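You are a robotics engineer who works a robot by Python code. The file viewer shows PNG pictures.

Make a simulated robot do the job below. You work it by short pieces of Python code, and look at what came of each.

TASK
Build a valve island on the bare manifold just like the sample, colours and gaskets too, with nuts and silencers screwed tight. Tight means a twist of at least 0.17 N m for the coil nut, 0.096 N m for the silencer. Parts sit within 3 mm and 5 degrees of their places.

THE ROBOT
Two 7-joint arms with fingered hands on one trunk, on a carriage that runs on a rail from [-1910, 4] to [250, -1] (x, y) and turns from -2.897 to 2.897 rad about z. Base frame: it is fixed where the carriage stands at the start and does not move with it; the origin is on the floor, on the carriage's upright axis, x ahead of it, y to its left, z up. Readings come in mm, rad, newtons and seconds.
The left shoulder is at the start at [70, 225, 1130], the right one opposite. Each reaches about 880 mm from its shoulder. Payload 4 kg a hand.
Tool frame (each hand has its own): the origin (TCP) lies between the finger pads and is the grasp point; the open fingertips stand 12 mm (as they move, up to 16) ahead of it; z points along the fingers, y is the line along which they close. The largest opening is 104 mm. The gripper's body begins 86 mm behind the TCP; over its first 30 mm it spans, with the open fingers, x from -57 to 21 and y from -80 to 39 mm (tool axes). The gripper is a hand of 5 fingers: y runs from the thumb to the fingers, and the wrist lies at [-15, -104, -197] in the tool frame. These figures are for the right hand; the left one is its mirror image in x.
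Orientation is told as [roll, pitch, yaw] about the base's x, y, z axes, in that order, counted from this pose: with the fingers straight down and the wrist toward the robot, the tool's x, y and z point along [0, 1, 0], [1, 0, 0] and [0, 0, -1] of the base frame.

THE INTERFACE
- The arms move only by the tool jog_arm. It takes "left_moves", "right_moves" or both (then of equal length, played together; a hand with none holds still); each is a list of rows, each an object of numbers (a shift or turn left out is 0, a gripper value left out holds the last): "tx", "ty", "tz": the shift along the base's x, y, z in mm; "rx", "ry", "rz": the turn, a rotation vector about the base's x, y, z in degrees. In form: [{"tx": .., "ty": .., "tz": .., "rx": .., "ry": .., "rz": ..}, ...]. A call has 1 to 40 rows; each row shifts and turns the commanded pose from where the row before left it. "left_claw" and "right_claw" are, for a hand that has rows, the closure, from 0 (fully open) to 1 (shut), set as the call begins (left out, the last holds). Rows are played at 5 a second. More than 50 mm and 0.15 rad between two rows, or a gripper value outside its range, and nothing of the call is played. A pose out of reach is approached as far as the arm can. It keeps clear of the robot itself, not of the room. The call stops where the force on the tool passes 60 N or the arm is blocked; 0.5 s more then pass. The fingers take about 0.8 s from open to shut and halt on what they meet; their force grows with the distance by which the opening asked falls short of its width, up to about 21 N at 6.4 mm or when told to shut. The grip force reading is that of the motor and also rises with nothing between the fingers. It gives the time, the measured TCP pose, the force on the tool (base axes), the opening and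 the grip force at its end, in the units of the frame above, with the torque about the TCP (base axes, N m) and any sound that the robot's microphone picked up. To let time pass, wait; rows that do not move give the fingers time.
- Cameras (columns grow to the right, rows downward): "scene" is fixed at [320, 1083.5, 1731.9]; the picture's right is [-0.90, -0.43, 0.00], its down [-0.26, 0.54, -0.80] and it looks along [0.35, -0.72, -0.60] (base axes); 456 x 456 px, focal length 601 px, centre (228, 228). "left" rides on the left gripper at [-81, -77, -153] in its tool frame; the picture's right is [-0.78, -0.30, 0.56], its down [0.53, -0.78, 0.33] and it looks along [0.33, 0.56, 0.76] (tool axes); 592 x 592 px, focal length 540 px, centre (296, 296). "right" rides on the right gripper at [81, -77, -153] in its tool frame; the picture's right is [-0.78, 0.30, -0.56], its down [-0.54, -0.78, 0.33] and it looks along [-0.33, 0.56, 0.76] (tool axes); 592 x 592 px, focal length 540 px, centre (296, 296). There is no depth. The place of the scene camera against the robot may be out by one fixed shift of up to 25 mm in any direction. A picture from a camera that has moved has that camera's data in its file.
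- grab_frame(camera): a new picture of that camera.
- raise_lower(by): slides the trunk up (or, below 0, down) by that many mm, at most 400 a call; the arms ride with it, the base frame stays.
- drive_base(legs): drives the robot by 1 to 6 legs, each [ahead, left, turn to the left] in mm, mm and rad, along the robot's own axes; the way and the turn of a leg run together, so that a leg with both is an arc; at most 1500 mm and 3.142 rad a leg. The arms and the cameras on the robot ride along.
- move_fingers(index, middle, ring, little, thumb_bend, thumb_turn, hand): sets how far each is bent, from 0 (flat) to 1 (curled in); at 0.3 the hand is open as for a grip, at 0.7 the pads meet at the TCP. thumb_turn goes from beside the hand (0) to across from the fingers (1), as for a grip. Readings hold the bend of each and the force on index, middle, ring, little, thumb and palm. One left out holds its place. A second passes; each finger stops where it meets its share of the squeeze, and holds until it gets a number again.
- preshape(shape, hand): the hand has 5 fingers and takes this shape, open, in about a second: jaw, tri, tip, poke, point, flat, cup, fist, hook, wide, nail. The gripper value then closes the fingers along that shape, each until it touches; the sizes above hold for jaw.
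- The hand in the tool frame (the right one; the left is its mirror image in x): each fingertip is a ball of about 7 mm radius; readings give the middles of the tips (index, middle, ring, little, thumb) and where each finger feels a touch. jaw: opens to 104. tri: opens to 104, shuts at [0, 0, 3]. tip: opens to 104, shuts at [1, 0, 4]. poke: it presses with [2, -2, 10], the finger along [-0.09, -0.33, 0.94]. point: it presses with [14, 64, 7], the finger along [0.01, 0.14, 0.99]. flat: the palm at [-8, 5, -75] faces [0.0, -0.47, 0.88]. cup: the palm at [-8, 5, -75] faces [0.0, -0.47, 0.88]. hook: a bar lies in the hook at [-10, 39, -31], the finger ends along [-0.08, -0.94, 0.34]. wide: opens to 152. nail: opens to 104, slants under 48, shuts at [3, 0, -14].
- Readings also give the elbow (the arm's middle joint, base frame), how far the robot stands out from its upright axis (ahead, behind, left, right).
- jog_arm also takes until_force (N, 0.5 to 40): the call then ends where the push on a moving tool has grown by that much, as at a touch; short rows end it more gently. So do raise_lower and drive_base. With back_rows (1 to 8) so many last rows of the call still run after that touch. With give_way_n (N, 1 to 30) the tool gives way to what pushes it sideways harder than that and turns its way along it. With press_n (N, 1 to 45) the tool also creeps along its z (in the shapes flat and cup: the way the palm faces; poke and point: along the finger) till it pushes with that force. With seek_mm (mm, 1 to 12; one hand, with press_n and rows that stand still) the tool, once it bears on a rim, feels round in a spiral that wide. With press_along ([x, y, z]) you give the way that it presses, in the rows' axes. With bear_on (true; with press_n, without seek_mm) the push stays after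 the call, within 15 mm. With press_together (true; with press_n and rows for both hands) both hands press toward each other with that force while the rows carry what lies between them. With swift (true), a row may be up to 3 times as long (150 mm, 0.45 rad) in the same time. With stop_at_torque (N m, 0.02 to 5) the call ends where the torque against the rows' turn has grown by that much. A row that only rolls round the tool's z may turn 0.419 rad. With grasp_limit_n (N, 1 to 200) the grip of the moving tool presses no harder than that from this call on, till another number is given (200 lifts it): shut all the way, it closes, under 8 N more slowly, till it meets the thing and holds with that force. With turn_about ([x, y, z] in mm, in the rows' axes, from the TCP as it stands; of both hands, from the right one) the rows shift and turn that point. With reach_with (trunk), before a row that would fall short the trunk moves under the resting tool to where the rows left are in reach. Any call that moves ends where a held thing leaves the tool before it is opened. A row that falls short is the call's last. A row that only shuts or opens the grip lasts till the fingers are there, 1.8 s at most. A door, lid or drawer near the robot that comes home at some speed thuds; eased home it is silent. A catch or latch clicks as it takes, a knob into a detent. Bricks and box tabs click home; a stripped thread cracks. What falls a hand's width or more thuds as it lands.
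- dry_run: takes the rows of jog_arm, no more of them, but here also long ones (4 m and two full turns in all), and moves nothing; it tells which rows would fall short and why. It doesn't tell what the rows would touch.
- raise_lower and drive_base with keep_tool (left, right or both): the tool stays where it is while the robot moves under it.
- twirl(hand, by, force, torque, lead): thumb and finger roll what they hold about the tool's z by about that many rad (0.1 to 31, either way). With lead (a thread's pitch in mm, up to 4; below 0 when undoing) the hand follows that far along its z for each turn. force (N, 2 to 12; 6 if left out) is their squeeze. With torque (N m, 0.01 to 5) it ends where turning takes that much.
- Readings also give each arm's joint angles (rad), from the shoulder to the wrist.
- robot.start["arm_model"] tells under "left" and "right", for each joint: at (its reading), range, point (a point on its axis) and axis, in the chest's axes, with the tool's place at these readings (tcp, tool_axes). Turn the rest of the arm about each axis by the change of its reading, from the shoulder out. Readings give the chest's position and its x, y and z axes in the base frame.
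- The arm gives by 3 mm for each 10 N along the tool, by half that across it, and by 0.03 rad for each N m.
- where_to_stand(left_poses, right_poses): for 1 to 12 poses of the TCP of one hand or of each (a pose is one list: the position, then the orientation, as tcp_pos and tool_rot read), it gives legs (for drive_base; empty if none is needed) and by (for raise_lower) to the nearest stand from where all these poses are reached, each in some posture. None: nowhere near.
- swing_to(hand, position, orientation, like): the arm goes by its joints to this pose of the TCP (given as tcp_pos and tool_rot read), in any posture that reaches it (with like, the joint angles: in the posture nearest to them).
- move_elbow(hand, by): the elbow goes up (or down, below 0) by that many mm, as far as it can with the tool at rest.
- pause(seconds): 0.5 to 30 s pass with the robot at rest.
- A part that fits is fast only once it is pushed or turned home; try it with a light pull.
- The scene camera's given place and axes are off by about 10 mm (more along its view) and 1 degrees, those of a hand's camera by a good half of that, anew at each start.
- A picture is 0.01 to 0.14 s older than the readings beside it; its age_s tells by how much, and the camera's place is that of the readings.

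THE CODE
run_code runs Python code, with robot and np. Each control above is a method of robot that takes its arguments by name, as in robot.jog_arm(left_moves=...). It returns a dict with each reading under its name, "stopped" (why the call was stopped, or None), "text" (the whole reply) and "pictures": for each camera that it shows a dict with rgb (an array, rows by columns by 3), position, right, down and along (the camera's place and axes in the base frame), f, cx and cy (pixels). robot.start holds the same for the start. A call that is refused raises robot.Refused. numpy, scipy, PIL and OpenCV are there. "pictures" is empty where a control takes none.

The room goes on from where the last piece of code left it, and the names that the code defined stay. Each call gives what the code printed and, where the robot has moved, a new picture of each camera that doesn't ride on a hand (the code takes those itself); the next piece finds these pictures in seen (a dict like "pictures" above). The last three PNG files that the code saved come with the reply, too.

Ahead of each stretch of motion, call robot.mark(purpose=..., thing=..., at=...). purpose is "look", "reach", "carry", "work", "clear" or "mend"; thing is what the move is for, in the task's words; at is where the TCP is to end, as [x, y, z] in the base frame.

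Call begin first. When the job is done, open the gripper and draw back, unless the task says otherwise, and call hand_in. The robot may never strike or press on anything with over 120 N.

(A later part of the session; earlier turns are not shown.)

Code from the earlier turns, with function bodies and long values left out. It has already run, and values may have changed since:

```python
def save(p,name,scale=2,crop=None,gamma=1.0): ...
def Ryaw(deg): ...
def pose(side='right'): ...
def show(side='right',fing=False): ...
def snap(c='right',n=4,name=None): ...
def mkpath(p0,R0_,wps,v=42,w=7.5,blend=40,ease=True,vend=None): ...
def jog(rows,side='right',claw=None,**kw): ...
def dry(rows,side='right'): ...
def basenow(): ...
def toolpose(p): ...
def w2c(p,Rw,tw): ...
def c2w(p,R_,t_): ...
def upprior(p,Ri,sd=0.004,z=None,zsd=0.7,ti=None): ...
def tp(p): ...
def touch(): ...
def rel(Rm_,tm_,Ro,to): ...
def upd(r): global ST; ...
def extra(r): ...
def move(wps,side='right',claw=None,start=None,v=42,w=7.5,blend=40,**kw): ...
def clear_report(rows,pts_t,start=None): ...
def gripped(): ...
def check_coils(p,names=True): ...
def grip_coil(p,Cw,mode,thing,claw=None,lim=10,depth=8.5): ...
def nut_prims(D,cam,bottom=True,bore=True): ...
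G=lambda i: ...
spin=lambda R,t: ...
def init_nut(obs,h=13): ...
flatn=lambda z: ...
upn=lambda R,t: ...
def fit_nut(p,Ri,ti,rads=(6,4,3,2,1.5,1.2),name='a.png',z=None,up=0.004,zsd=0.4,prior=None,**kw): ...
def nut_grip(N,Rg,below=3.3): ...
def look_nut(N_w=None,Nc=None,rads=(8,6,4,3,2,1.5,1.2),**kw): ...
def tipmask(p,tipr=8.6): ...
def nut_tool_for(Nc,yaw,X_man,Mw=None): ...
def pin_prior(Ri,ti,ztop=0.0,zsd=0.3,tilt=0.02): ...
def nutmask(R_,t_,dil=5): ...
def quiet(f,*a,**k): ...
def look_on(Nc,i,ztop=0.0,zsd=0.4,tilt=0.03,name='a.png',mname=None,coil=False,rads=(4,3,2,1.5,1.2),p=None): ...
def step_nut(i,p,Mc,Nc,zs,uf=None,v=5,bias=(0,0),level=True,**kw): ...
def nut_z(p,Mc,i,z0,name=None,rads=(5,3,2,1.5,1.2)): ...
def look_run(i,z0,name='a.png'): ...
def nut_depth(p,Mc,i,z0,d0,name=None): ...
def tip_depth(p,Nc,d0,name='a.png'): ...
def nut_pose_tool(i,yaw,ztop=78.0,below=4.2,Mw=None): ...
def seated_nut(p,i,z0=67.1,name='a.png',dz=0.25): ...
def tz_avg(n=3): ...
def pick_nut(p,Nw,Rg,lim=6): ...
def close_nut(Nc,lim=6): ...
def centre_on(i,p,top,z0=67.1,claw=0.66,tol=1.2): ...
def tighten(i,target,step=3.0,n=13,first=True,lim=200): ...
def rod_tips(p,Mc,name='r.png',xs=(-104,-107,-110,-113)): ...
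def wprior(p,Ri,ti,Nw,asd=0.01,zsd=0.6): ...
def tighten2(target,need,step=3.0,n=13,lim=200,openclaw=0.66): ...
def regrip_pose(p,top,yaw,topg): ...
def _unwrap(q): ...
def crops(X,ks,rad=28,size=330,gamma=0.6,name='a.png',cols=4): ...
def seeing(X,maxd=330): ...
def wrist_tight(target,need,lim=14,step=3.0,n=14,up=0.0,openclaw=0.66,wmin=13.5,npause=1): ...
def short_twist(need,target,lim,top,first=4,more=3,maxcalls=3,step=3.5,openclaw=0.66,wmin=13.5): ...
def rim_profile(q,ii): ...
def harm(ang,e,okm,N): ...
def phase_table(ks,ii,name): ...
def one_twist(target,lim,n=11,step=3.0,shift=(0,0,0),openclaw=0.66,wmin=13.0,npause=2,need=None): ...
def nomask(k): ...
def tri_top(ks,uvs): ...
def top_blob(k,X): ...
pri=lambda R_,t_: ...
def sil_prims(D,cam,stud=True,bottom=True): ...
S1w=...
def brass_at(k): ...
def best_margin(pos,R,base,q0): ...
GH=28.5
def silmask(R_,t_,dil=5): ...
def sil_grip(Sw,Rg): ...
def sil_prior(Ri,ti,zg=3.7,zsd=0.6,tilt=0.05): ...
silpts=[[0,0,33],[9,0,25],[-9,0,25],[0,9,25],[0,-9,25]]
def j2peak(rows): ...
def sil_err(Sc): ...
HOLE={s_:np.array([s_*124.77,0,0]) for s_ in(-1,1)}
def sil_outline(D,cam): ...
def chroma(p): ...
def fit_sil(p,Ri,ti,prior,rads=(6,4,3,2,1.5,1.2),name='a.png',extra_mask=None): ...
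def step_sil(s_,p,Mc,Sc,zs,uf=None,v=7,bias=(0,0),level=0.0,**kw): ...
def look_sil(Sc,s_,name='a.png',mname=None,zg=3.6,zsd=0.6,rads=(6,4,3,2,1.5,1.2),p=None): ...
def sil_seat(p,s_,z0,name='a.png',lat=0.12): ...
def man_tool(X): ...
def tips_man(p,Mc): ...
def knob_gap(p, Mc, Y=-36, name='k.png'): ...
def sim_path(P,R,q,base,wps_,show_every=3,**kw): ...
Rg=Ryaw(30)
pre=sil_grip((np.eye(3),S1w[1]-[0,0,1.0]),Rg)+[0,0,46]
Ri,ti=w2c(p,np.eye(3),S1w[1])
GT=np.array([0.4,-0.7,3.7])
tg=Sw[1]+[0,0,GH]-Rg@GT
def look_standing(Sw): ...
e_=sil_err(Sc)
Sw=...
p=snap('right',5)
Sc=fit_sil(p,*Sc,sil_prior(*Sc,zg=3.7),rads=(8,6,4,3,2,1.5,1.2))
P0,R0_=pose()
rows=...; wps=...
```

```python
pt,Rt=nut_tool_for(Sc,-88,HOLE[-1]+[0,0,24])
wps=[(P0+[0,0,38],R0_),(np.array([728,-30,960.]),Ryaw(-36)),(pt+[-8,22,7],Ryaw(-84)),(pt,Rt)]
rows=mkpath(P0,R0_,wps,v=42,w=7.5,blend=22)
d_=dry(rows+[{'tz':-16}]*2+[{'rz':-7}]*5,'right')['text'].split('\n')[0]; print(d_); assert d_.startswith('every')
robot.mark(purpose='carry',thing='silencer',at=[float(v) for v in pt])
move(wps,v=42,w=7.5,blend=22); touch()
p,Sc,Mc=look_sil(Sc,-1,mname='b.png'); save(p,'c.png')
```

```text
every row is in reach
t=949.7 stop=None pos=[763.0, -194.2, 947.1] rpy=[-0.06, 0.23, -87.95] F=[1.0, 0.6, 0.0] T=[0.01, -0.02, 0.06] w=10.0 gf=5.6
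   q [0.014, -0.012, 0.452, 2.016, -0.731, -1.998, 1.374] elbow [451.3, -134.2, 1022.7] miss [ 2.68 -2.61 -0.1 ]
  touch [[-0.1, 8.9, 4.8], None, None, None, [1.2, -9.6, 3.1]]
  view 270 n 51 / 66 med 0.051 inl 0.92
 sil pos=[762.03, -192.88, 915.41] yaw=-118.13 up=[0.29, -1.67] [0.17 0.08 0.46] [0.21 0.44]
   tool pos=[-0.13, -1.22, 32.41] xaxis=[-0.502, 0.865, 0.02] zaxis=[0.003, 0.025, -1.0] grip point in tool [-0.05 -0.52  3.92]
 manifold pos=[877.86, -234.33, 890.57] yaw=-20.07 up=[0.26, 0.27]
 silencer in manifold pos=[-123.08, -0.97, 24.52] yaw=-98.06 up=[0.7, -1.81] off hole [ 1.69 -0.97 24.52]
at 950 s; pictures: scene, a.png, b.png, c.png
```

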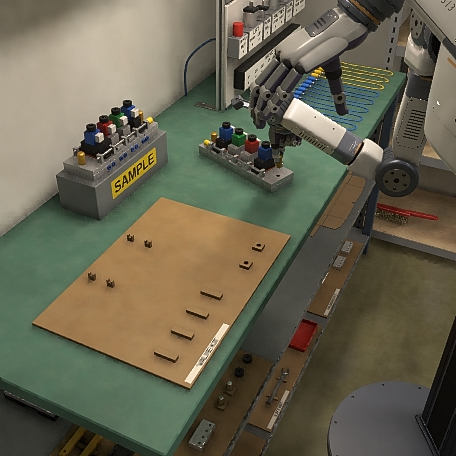

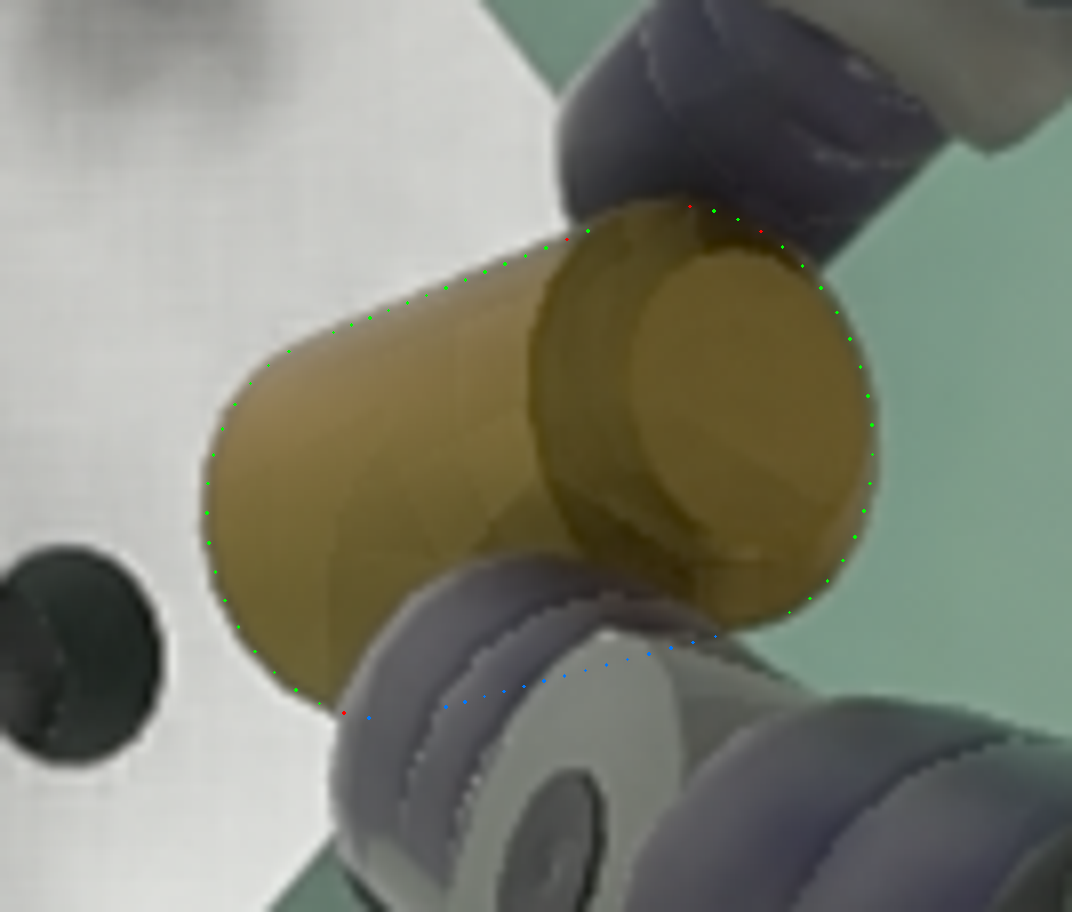

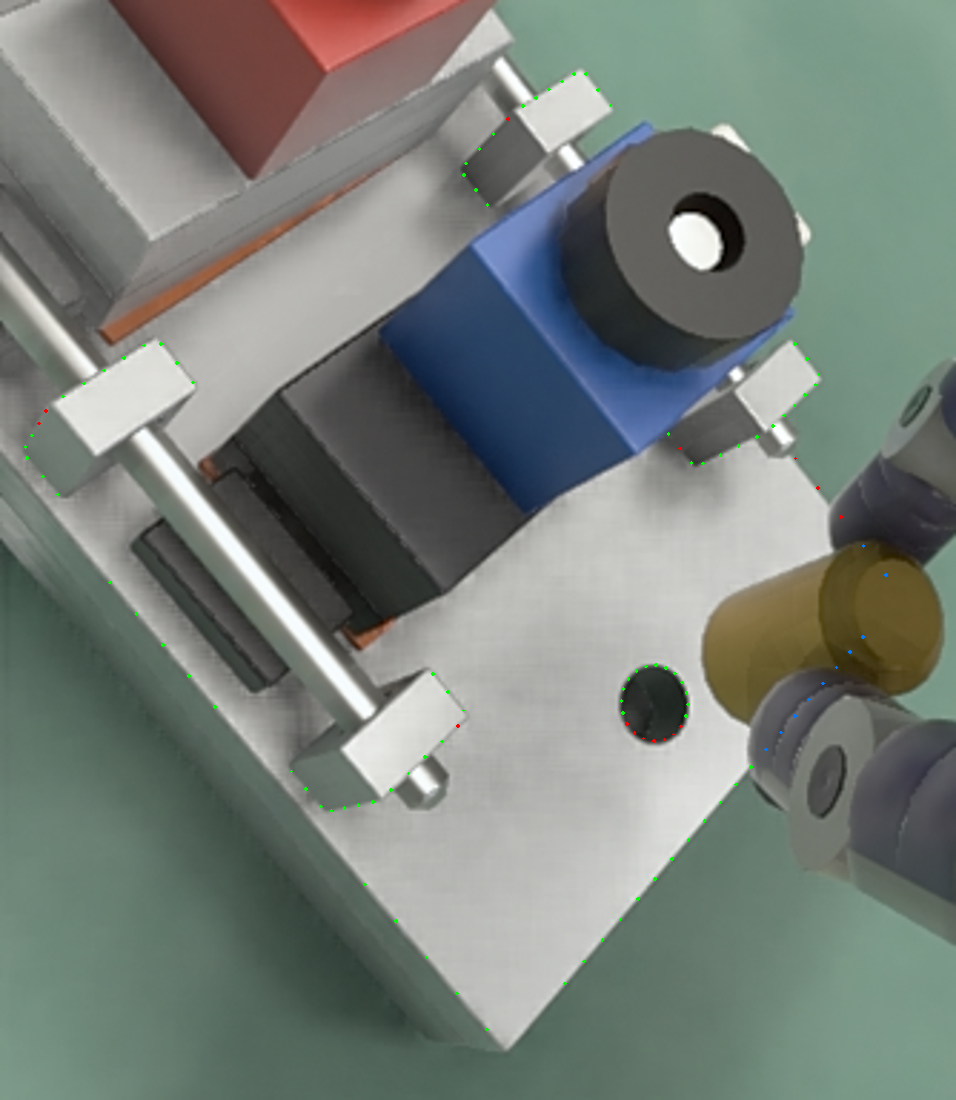

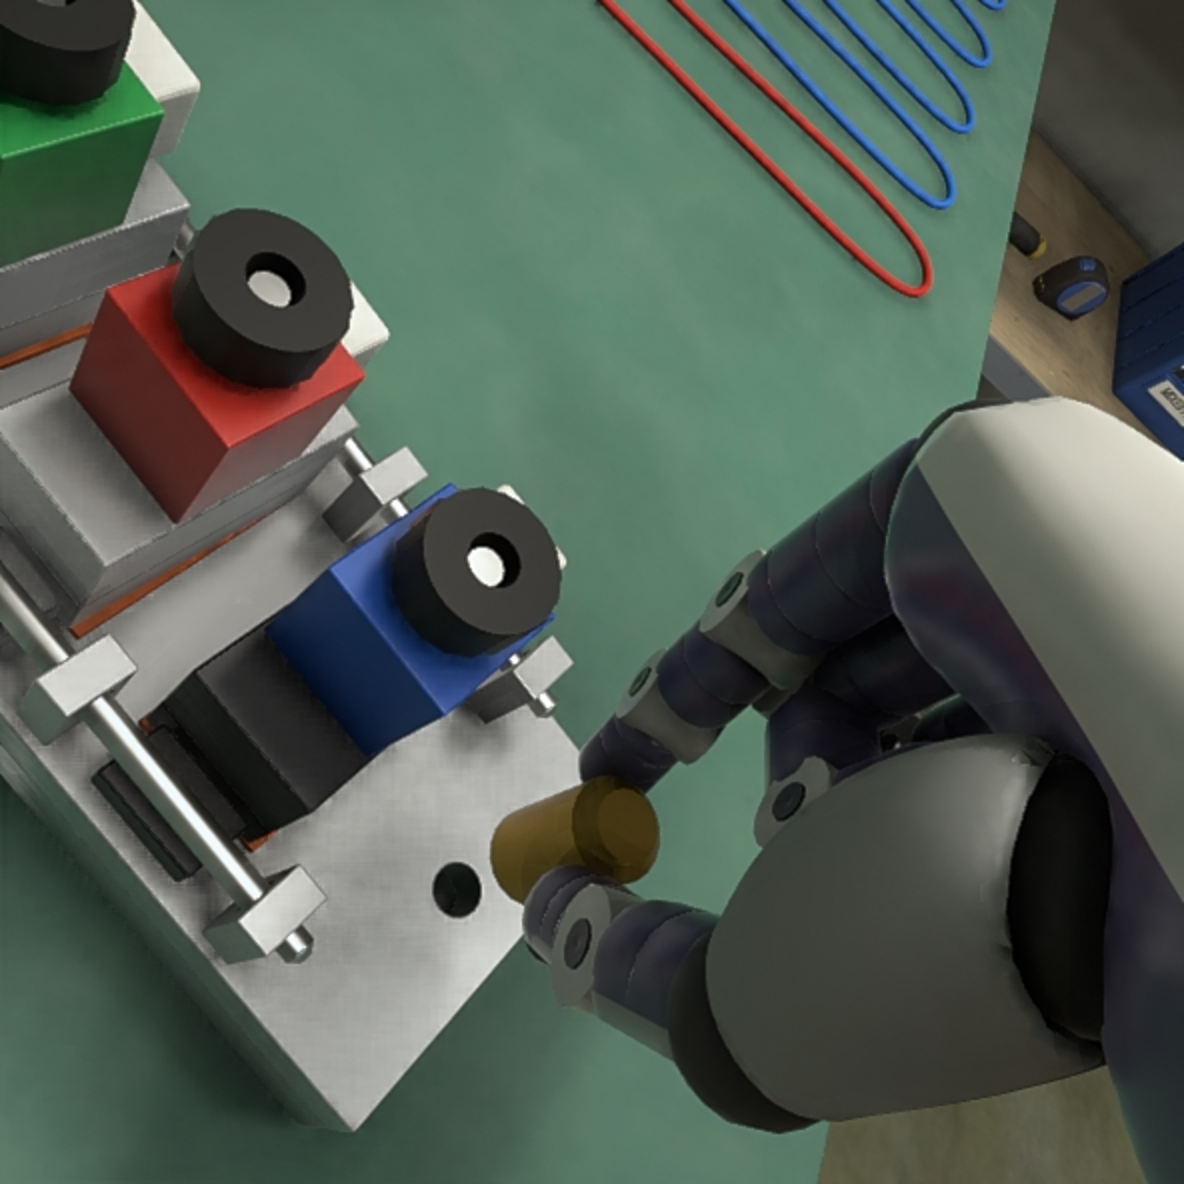

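```python
step_sil(-1,p,Mc,Sc,[12,3.5],level=0.85)
p,Sc,Mc=look_sil(Sc,-1,mname='b.png')
```

```text
t=950.9 stop=None pos=[761.7, -188.7, 924.3] rpy=[0.52, -1.09, -88.12] F=[-0.2, 0.1, 0.1] T=[0.01, 0.02, 0.0] w=9.7 gf=5.8
   q [-0.024, -0.012, 0.412, 1.97, -0.721, -1.955, 1.463] elbow [441.0, -140.2, 1021.8] miss [ 0.94  3.35 -2.52]
  touch [[-0.3, 9.0, 4.8], None, None, None, [1.4, -8.8, 3.7]]
  view 271 n 50 / 66 med 0.083 inl 0.96
 sil pos=[760.55, -188.32, 893.13] yaw=-118.25 up=[-0.26, -0.43] [0.19 0.07 0.46] [0.21 0.46]
   tool pos=[0.34, -1.74, 31.98] xaxis=[-0.502, 0.865, 0.022] zaxis=[0.004, 0.028, -1.0] grip point in tool [ 0.47 -0.95  3.49]
 manifold pos=[878.06, -233.45, 890.29] yaw=-20.09 up=[0.07, 0.18]
 silencer in manifold pos=[-125.86, 2.03, 2.83] yaw=-98.17 up=[-0.1, -0.69] off hole [-1.09  2.03  2.83]
at 951 s; pictures: scene, a.png, b.png
```

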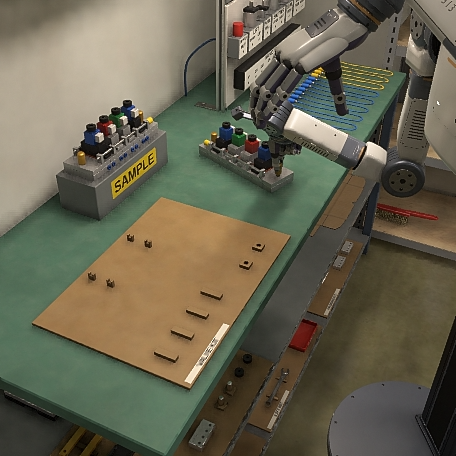

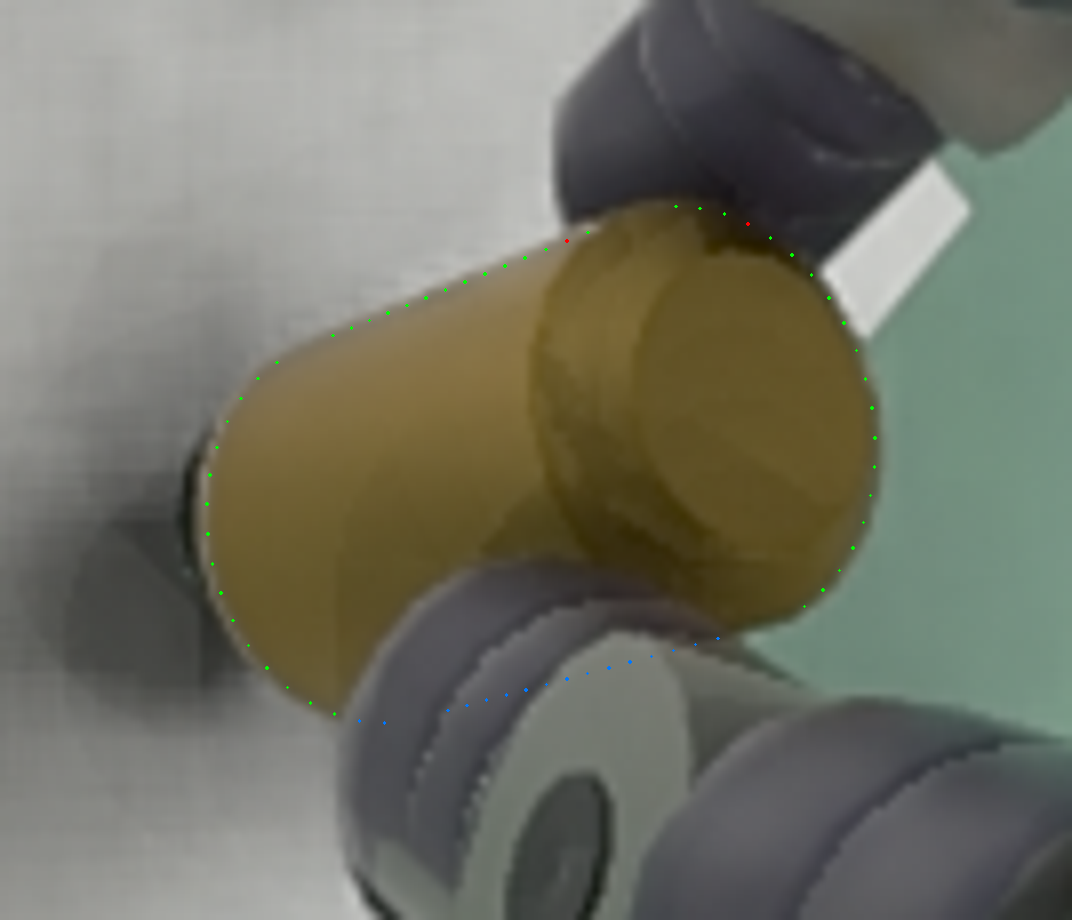

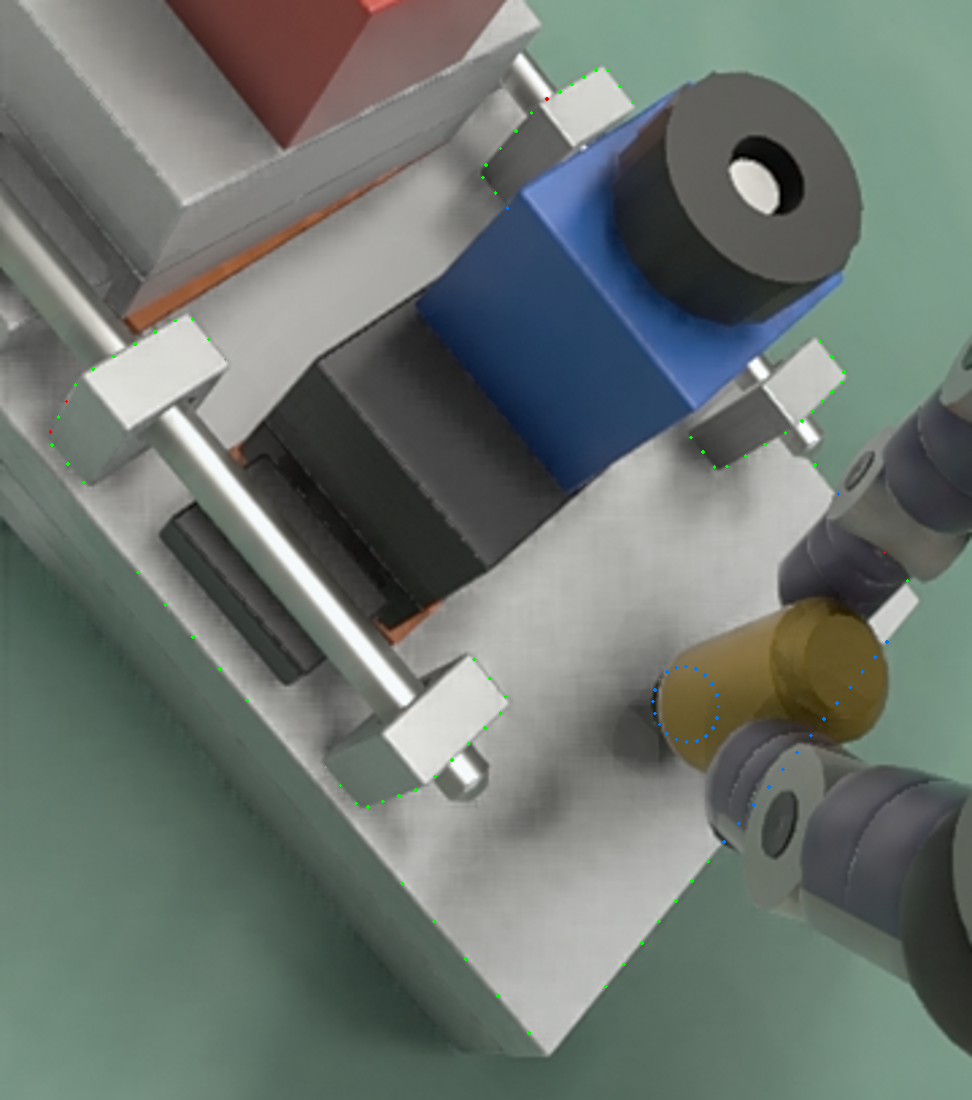

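```python
step_sil(-1,p,Mc,Sc,[2.6],v=3,bias=(-0.15,0.3))
p,Sc,Mc=look_sil(Sc,-1)
off=rel(*Mc,*Sc)[1]-HOLE[-1]
if np.hypot(*off[:2])<1.4:
    step_sil(-1,p,Mc,Sc,[1.6,-4.6],uf=3,v=2.2,bias=tuple(off[:2]*0.2))
    p,Sc,Mc=look_sil(Sc,-1,zsd=0.8); _=sil_seat(p,-1,-2.5,name=None)
```

```text
t=951.6 stop=None pos=[760.1, -190.4, 924.8] rpy=[0.52, -0.97, -88.12] F=[-0.6, 0.1, -0.3] T=[-0.01, -0.02, 0.0] w=9.7 gf=5.9
   q [-0.026, -0.012, 0.415, 1.972, -0.717, -1.953, 1.461] elbow [442.0, -144.7, 1021.8] miss [-0.15  0.97 -0.1 ]
  touch [[0.7, 8.7, 5.2], None, None, None, [0.6, -9.1, 2.9]]
  view 272 n 50 / 66 med 0.086 inl 0.9
 sil pos=[760.42, -189.52, 893.08] yaw=-118.27 up=[-0.27, -0.54] [0.2  0.07 0.46] [0.21 0.47]
   tool pos=[0.34, -1.74, 31.98] xaxis=[-0.502, 0.865, 0.022] zaxis=[0.004, 0.028, -1.0] grip point in tool [ 0.47 -0.96  3.49]
 manifold pos=[878.42, -233.56, 890.37] yaw=-20.09 up=[-0.02, 0.09]
 silencer in manifold pos=[-125.94, 0.82, 2.83] yaw=-98.19 up=[-0.02, -0.67] off hole [-1.17  0.82  2.83]
at 952 s; pictures: scene, a.png
```

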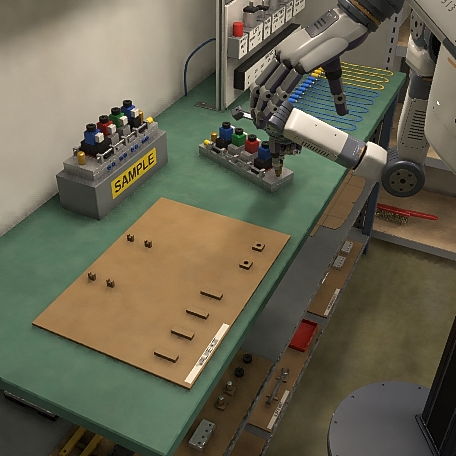

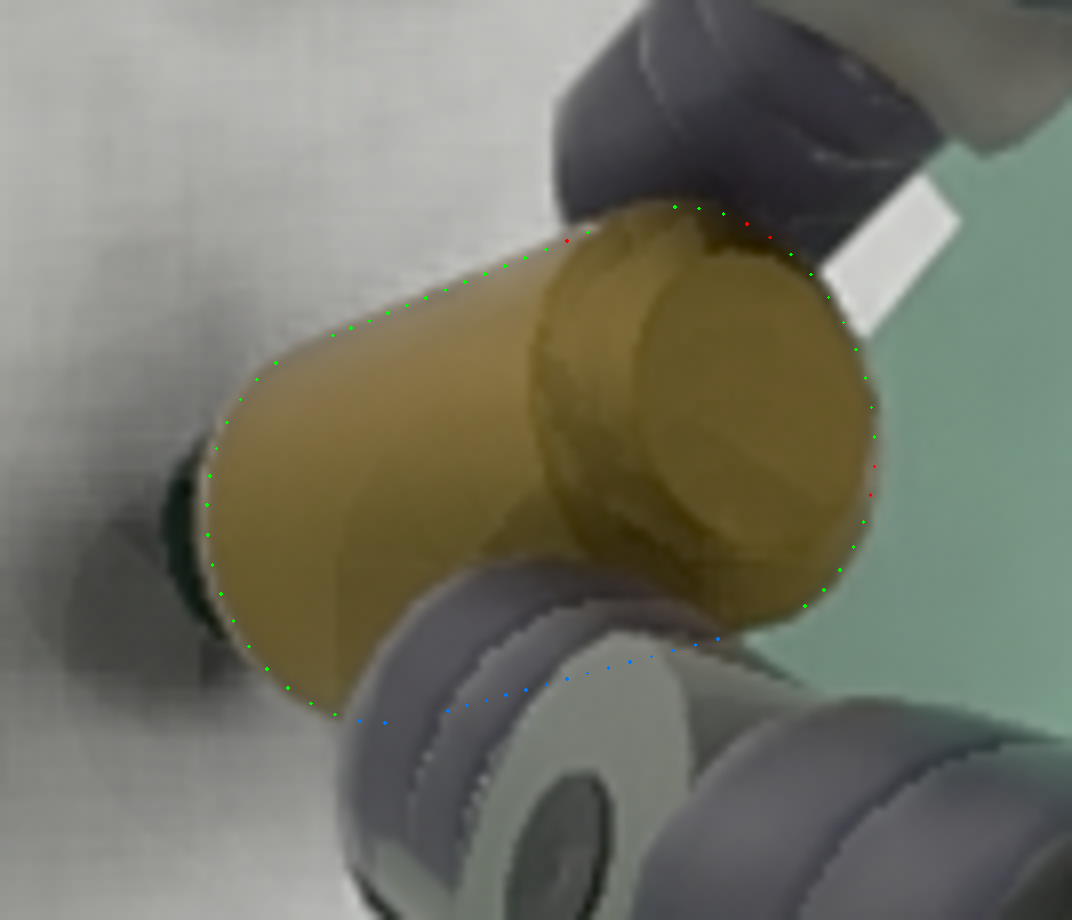

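```python
step_sil(-1,p,Mc,Sc,[2.0,-4.6],uf=3,v=2.0,bias=(-0.1,0.1))
p,Sc,Mc=look_sil(Sc,-1,zsd=0.8); _=sil_seat(p,-1,-2.5,name=None)
```

```text
t=953.0 stop=None pos=[760.5, -191.6, 920.1] rpy=[0.63, -1.09, -88.12] F=[0.6, -1.4, 2.2] T=[0.02, -0.01, -0.01] w=8.9 gf=6.2
   q [-0.03, -0.014, 0.421, 1.958, -0.716, -1.936, 1.471] elbow [438.6, -143.1, 1022.4] miss [-0.07  0.16  2.45]
  touch [[0.5, 7.9, 4.1], None, None, None, [1.3, -9.1, 2.6]]
  view 273 n 51 / 66 med 0.105 inl 0.9
 sil pos=[761.1, -190.87, 887.73] yaw=-118.23 up=[0.07, 0.52] [0.23 0.08 0.55] [0.23 0.52]
   tool pos=[0.34, -1.67, 32.01] xaxis=[-0.502, 0.865, 0.003] zaxis=[0.013, 0.011, -1.0] grip point in tool [ 0.71 -1.35  3.52]
 manifold pos=[878.49, -233.73, 890.33] yaw=-20.07 up=[0.04, 0.22]
 silencer in manifold pos=[-124.97, -0.02, -2.52] yaw=-98.16 up=[-0.08, 0.3] off hole [-0.2  -0.02 -2.52]
  manifold pos=[878.48, -233.74, 890.3] yaw=-20.08 up=[0.06, 0.22]
  stud end off hole [-0.22  0.06 -2.53] [0.04 0.09 0.15] grip point in tool [ 0.71 -1.29  3.52] inl 0.91
at 953 s; pictures: scene, a.png
```

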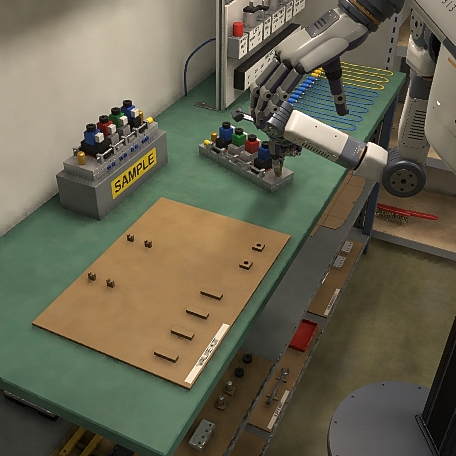

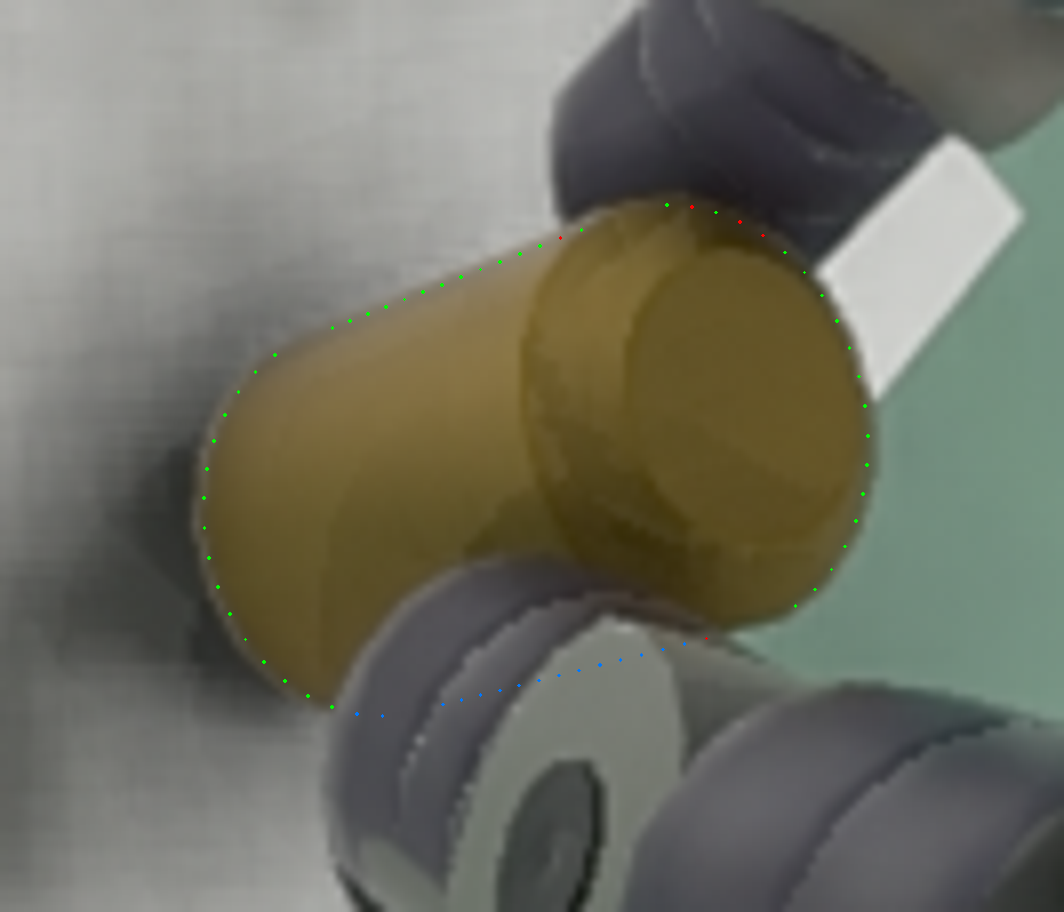

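```python
robot.mark(purpose='work',thing='silencer',at=[float(v) for v in pose()[0]-[0,0,4]])
r=upd(robot.twirl(hand='right',by=14.2,force=6,lead=1.5)); show(fing=True); touch(); extra(r)
p=snap('right',5); Mc,Sc,g_,x=sil_seat(p,-1,-6.4); save(p,'b.png')
```

```text
t=989.0 stop=it turns too hard, or the strokes slip, at about 0.16 N m pos=[761.0, -191.5, 914.9] rpy=[0.11, -1.43, -88.29] F=[-0.1, -0.1, 0.2] T=[0.02, 0.0, 0.05] w=17.9 gf=0.1
  tips=[[5.2, 17.5, 5.4], [-9.2, -2.2, -52.7], [-25.4, -5.7, -59.0], [-37.1, -7.1, -65.6], [-3.1, -19.0, 2.9]] ff=[0.0, 0.0, 0.0, 0.0, 0.0, 0.1] bend=[0.61, 0.96, 0.97, 0.99, 0.63, 1.0] q=[-0.03, -0.017, 0.419, 1.944, -0.719, -1.93, 1.48] elbow=[437.0, -138.0, 1023.0]
  touch None
  >> ['fingers rolled: 13.736', 'strokes: 18', 'stopped: it turns too hard, or the strokes slip, at about 0.16 N m']
  manifold pos=[878.31, -234.05, 890.85] yaw=-20.01 up=[0.03, 0.24]
  stud end off hole [-0.29 -0.03 -6.54] [0.04 0.08 0.14] grip point in tool [ 0.87 -0.65  2.4 ] inl 0.95
at 989 s; pictures: scene, a.png, b.png
```

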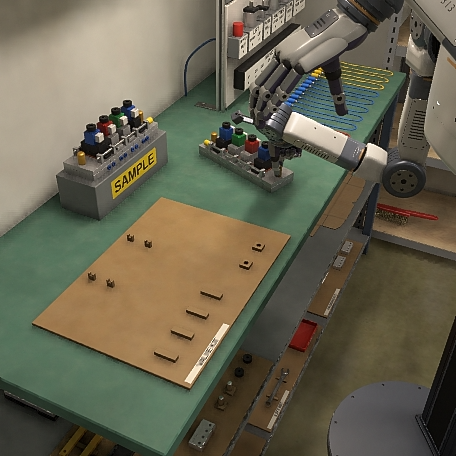

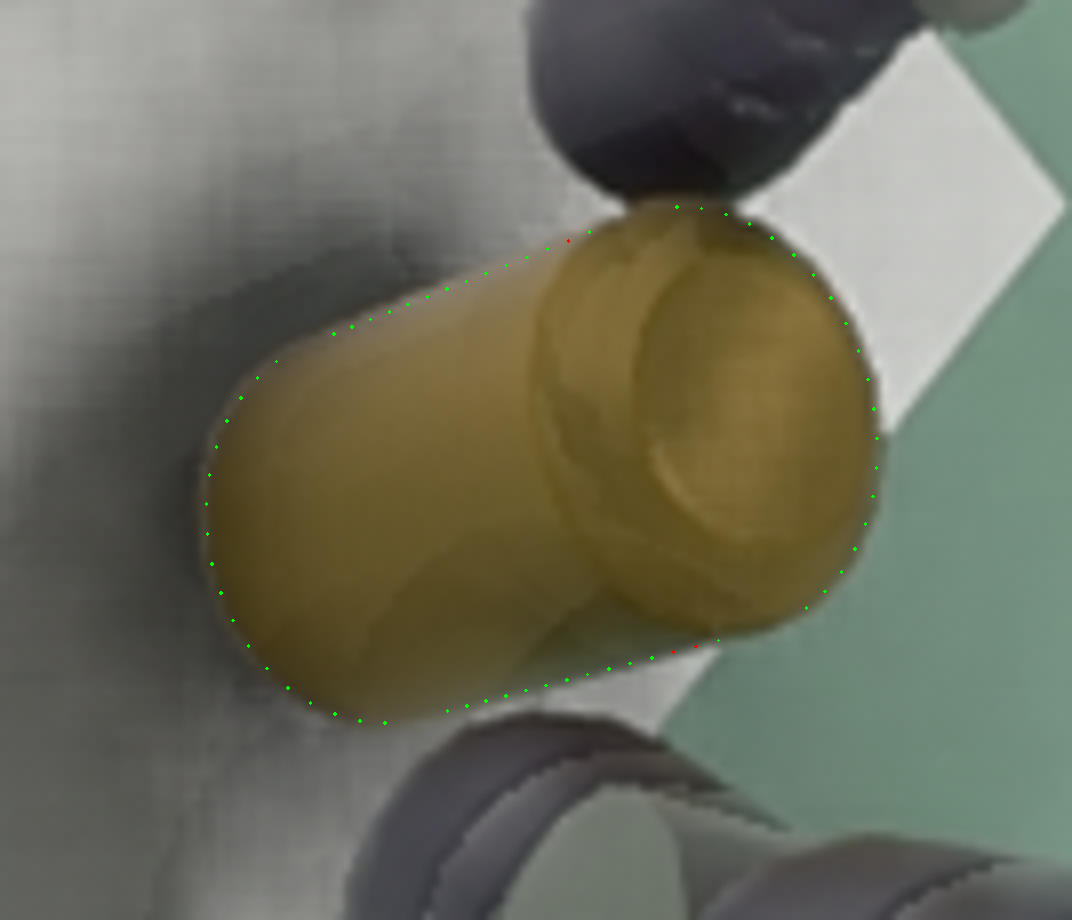

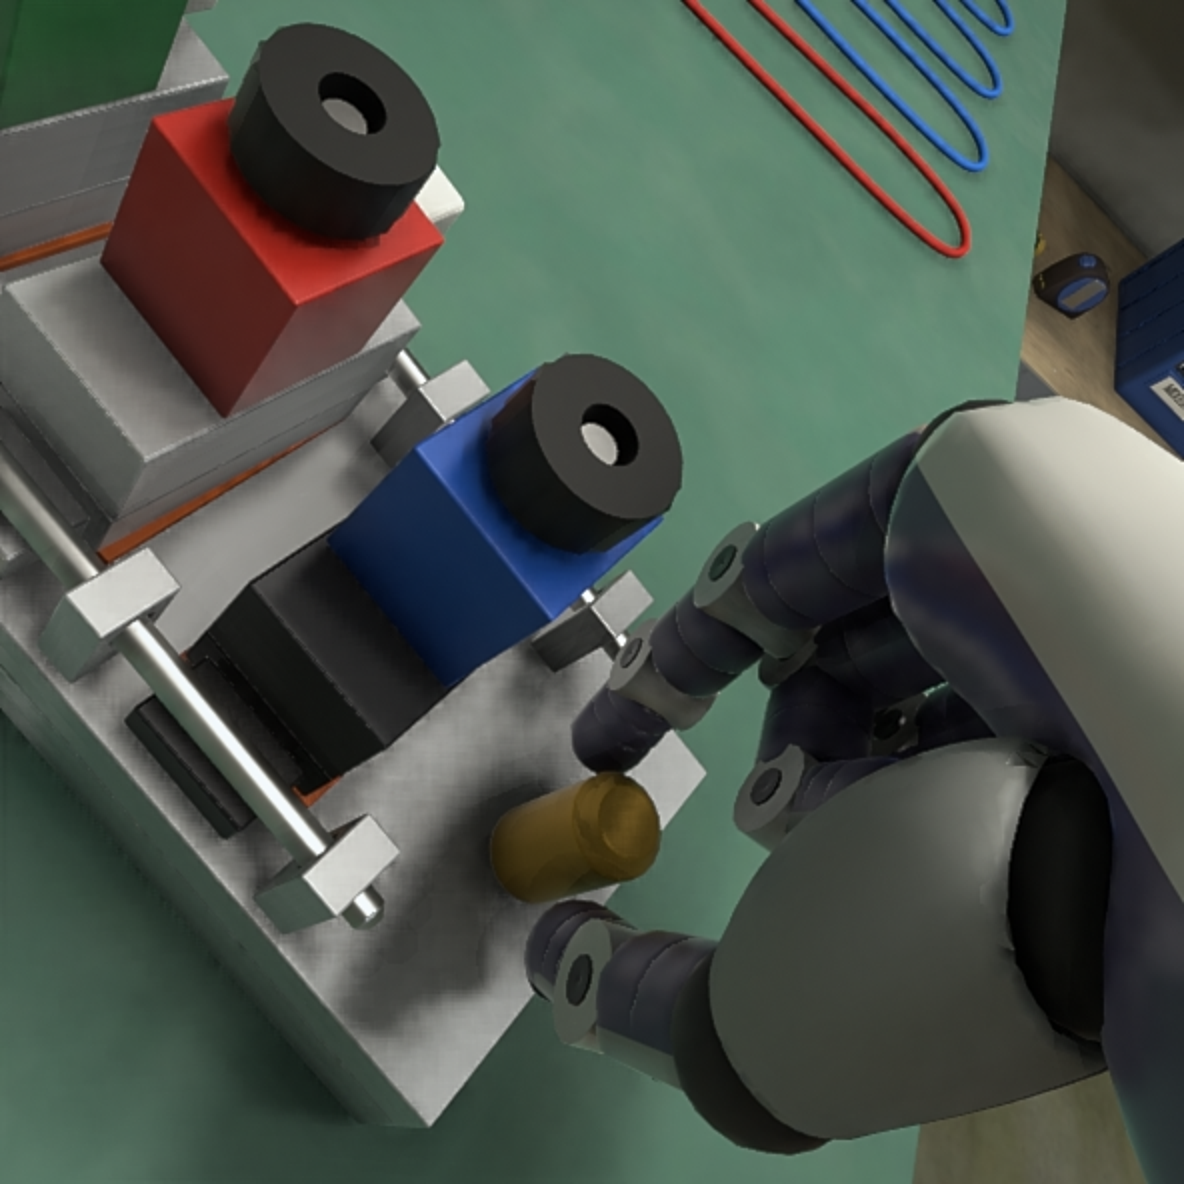

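```python
print(dry([{'rz':-2}]*20,'right')['text'].split('\n')[0])
robot.mark(purpose='work',thing='silencer',at=[float(v) for v in pose()[0]])
r=jog([{}],claw=0.75); show(fing=True)
r=jog([{}]*3,claw=1.0,grasp_limit_n=6); show(fing=True); touch()
p=snap('right',5); Mc,Sc,g_,x=sil_seat(p,-1,-6.5)
```

```text
every row is in reach
t=989.6 stop=None pos=[760.8, -191.5, 915.0] rpy=[0.11, -1.43, -88.29] F=[0.2, 0.0, -0.6] T=[0.01, 0.0, 0.02] w=24.9 gf=0.0
  tips=[[0.1, 19.5, 4.4], [-9.2, -2.9, -46.7], [-25.3, -7.2, -55.1], [-35.8, -8.8, -62.6], [0.4, -21.4, 3.1]] ff=[0.0, 0.0, 0.1, 0.1, 0.0, 0.0] bend=[0.59, 0.93, 0.95, 0.96, 0.61, 1.0] q=[-0.03, -0.017, 0.419, 1.944, -0.719, -1.93, 1.48] elbow=[437.0, -138.0, 1023.0]
t=991.4 stop=None pos=[760.6, -191.6, 914.9] rpy=[0.11, -1.43, -88.29] F=[0.0, -0.1, 0.3] T=[-0.01, 0.01, 0.01] w=13.5 gf=5.9
  tips=[[0.3, 14.6, 3.3], [-9.3, -3.0, -54.6], [-23.9, -6.9, -62.5], [-36.2, -8.0, -68.9], [-0.3, -14.9, 2.7]] ff=[5.3, 0.1, 0.0, 0.1, 5.2, 0.0] bend=[0.64, 0.98, 1.0, 1.0, 0.64, 1.0] q=[-0.03, -0.017, 0.419, 1.943, -0.719, -1.93, 1.48] elbow=[437.0, -138.0, 1023.0]
  touch [[0.6, 9.5, 4.5], None, None, None, [0.5, -9.0, 3.5]]
  manifold pos=[878.42, -234.07, 890.7] yaw=-20.02 up=[0.1, 0.22]
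  stud end off hole [-0.25  0.07 -6.41] [0.04 0.09 0.14] grip point in tool [ 1.48 -0.81  2.27] inl 0.94
at 991 s; pictures: scene, a.png
```

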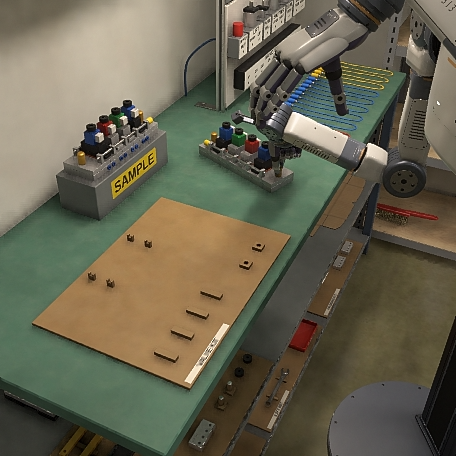

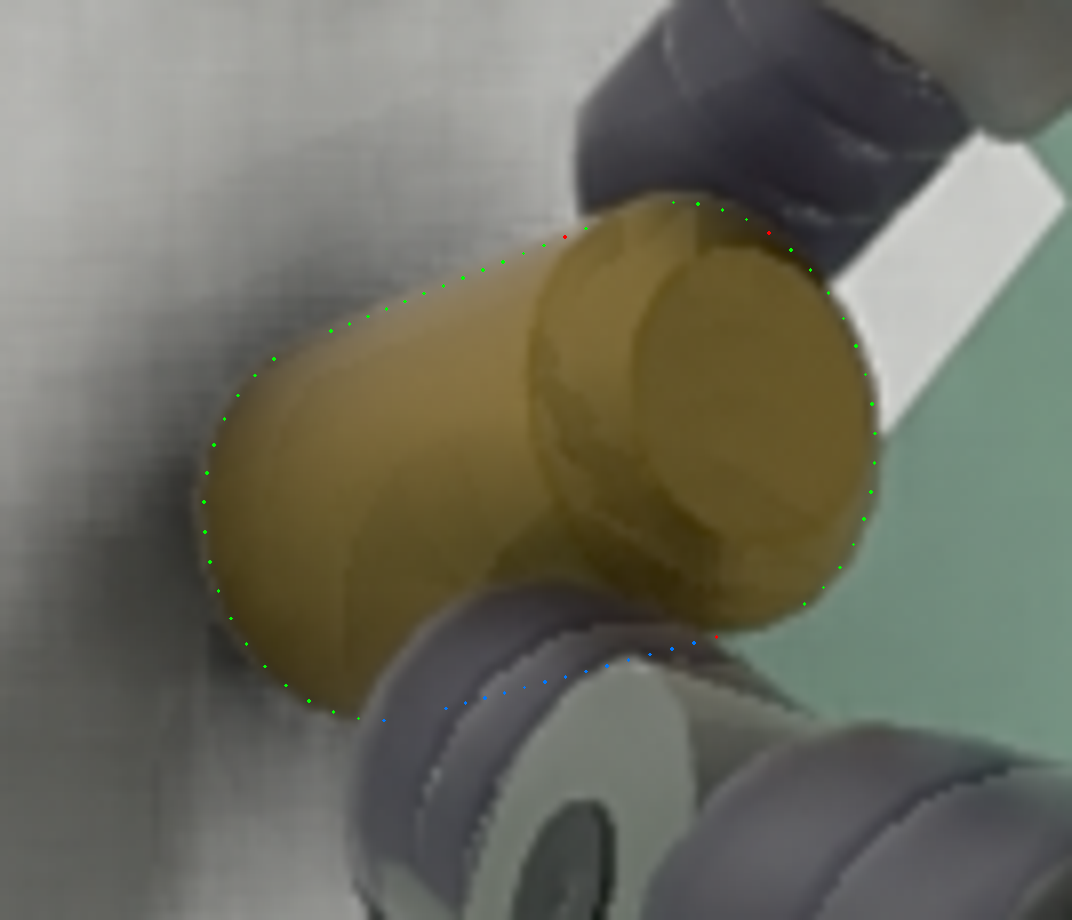

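```python
v=one_twist(0.12,12,n=20,step=2.0,openclaw=0.73,wmin=7,npause=2)
p=snap('right',5); Mc,Sc,g_,x=sil_seat(p,-1,-6.5); save(p,'b.png')
```

```text
t=995.8 stop=stopped in row 14 (right hand): the torque grew by the amount asked; the commanded pose is now the measured one pos=[760.8, -191.8, 915.0] rpy=[0.29, -1.26, -111.33] F=[-2.2, 1.6, 1.0] T=[-0.02, -0.02, 0.13] w=11.3 gf=12.0
  tips=[[2.0, 11.8, 4.0], [-8.7, -1.9, -58.6], [-24.8, -4.0, -66.0], [-36.4, -6.4, -70.6], [-2.4, -14.1, 3.0]] ff=[11.4, 0.0, 0.0, 0.0, 12.6, 0.1] bend=[0.65, 1.0, 1.0, 1.0, 0.65, 1.0] q=[0.171, -0.12, 0.6, 1.81, -0.911, -2.016, 1.642] elbow=[475.6, -77.6, 1030.8]
  touch [[0.9, 7.9, 3.8], None, None, None, [-1.0, -8.5, 3.1]]
  F [-1.08, 1.02, 0.36] w 11.3 tips [2.0, 11.8, 4.0] [-2.4, -14.1, 3.0]
  F [-1.18, 0.29, 0.07] w 11.3 tips [2.0, 11.8, 4.0] [-2.4, -14.1, 3.0]
  Tz [0.13, 0.11, 0.15] mean 0.130
t=998.5 stop=None pos=[761.0, -191.9, 915.1] rpy=[0.23, -1.26, -111.61] F=[-0.1, 0.2, 0.1] T=[-0.03, 0.0, -0.04] w=28.3 gf=0.0
  touch None
  manifold pos=[879.06, -234.5, 890.63] yaw=-20.11 up=[0.48, 0.39]
  stud end off hole [-0.17  0.07 -6.51] [0.07 0.06 0.14] grip point in tool [ 1.   -1.46  2.35] inl 0.98
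at 999 s; pictures: scene, a.png, b.png
```

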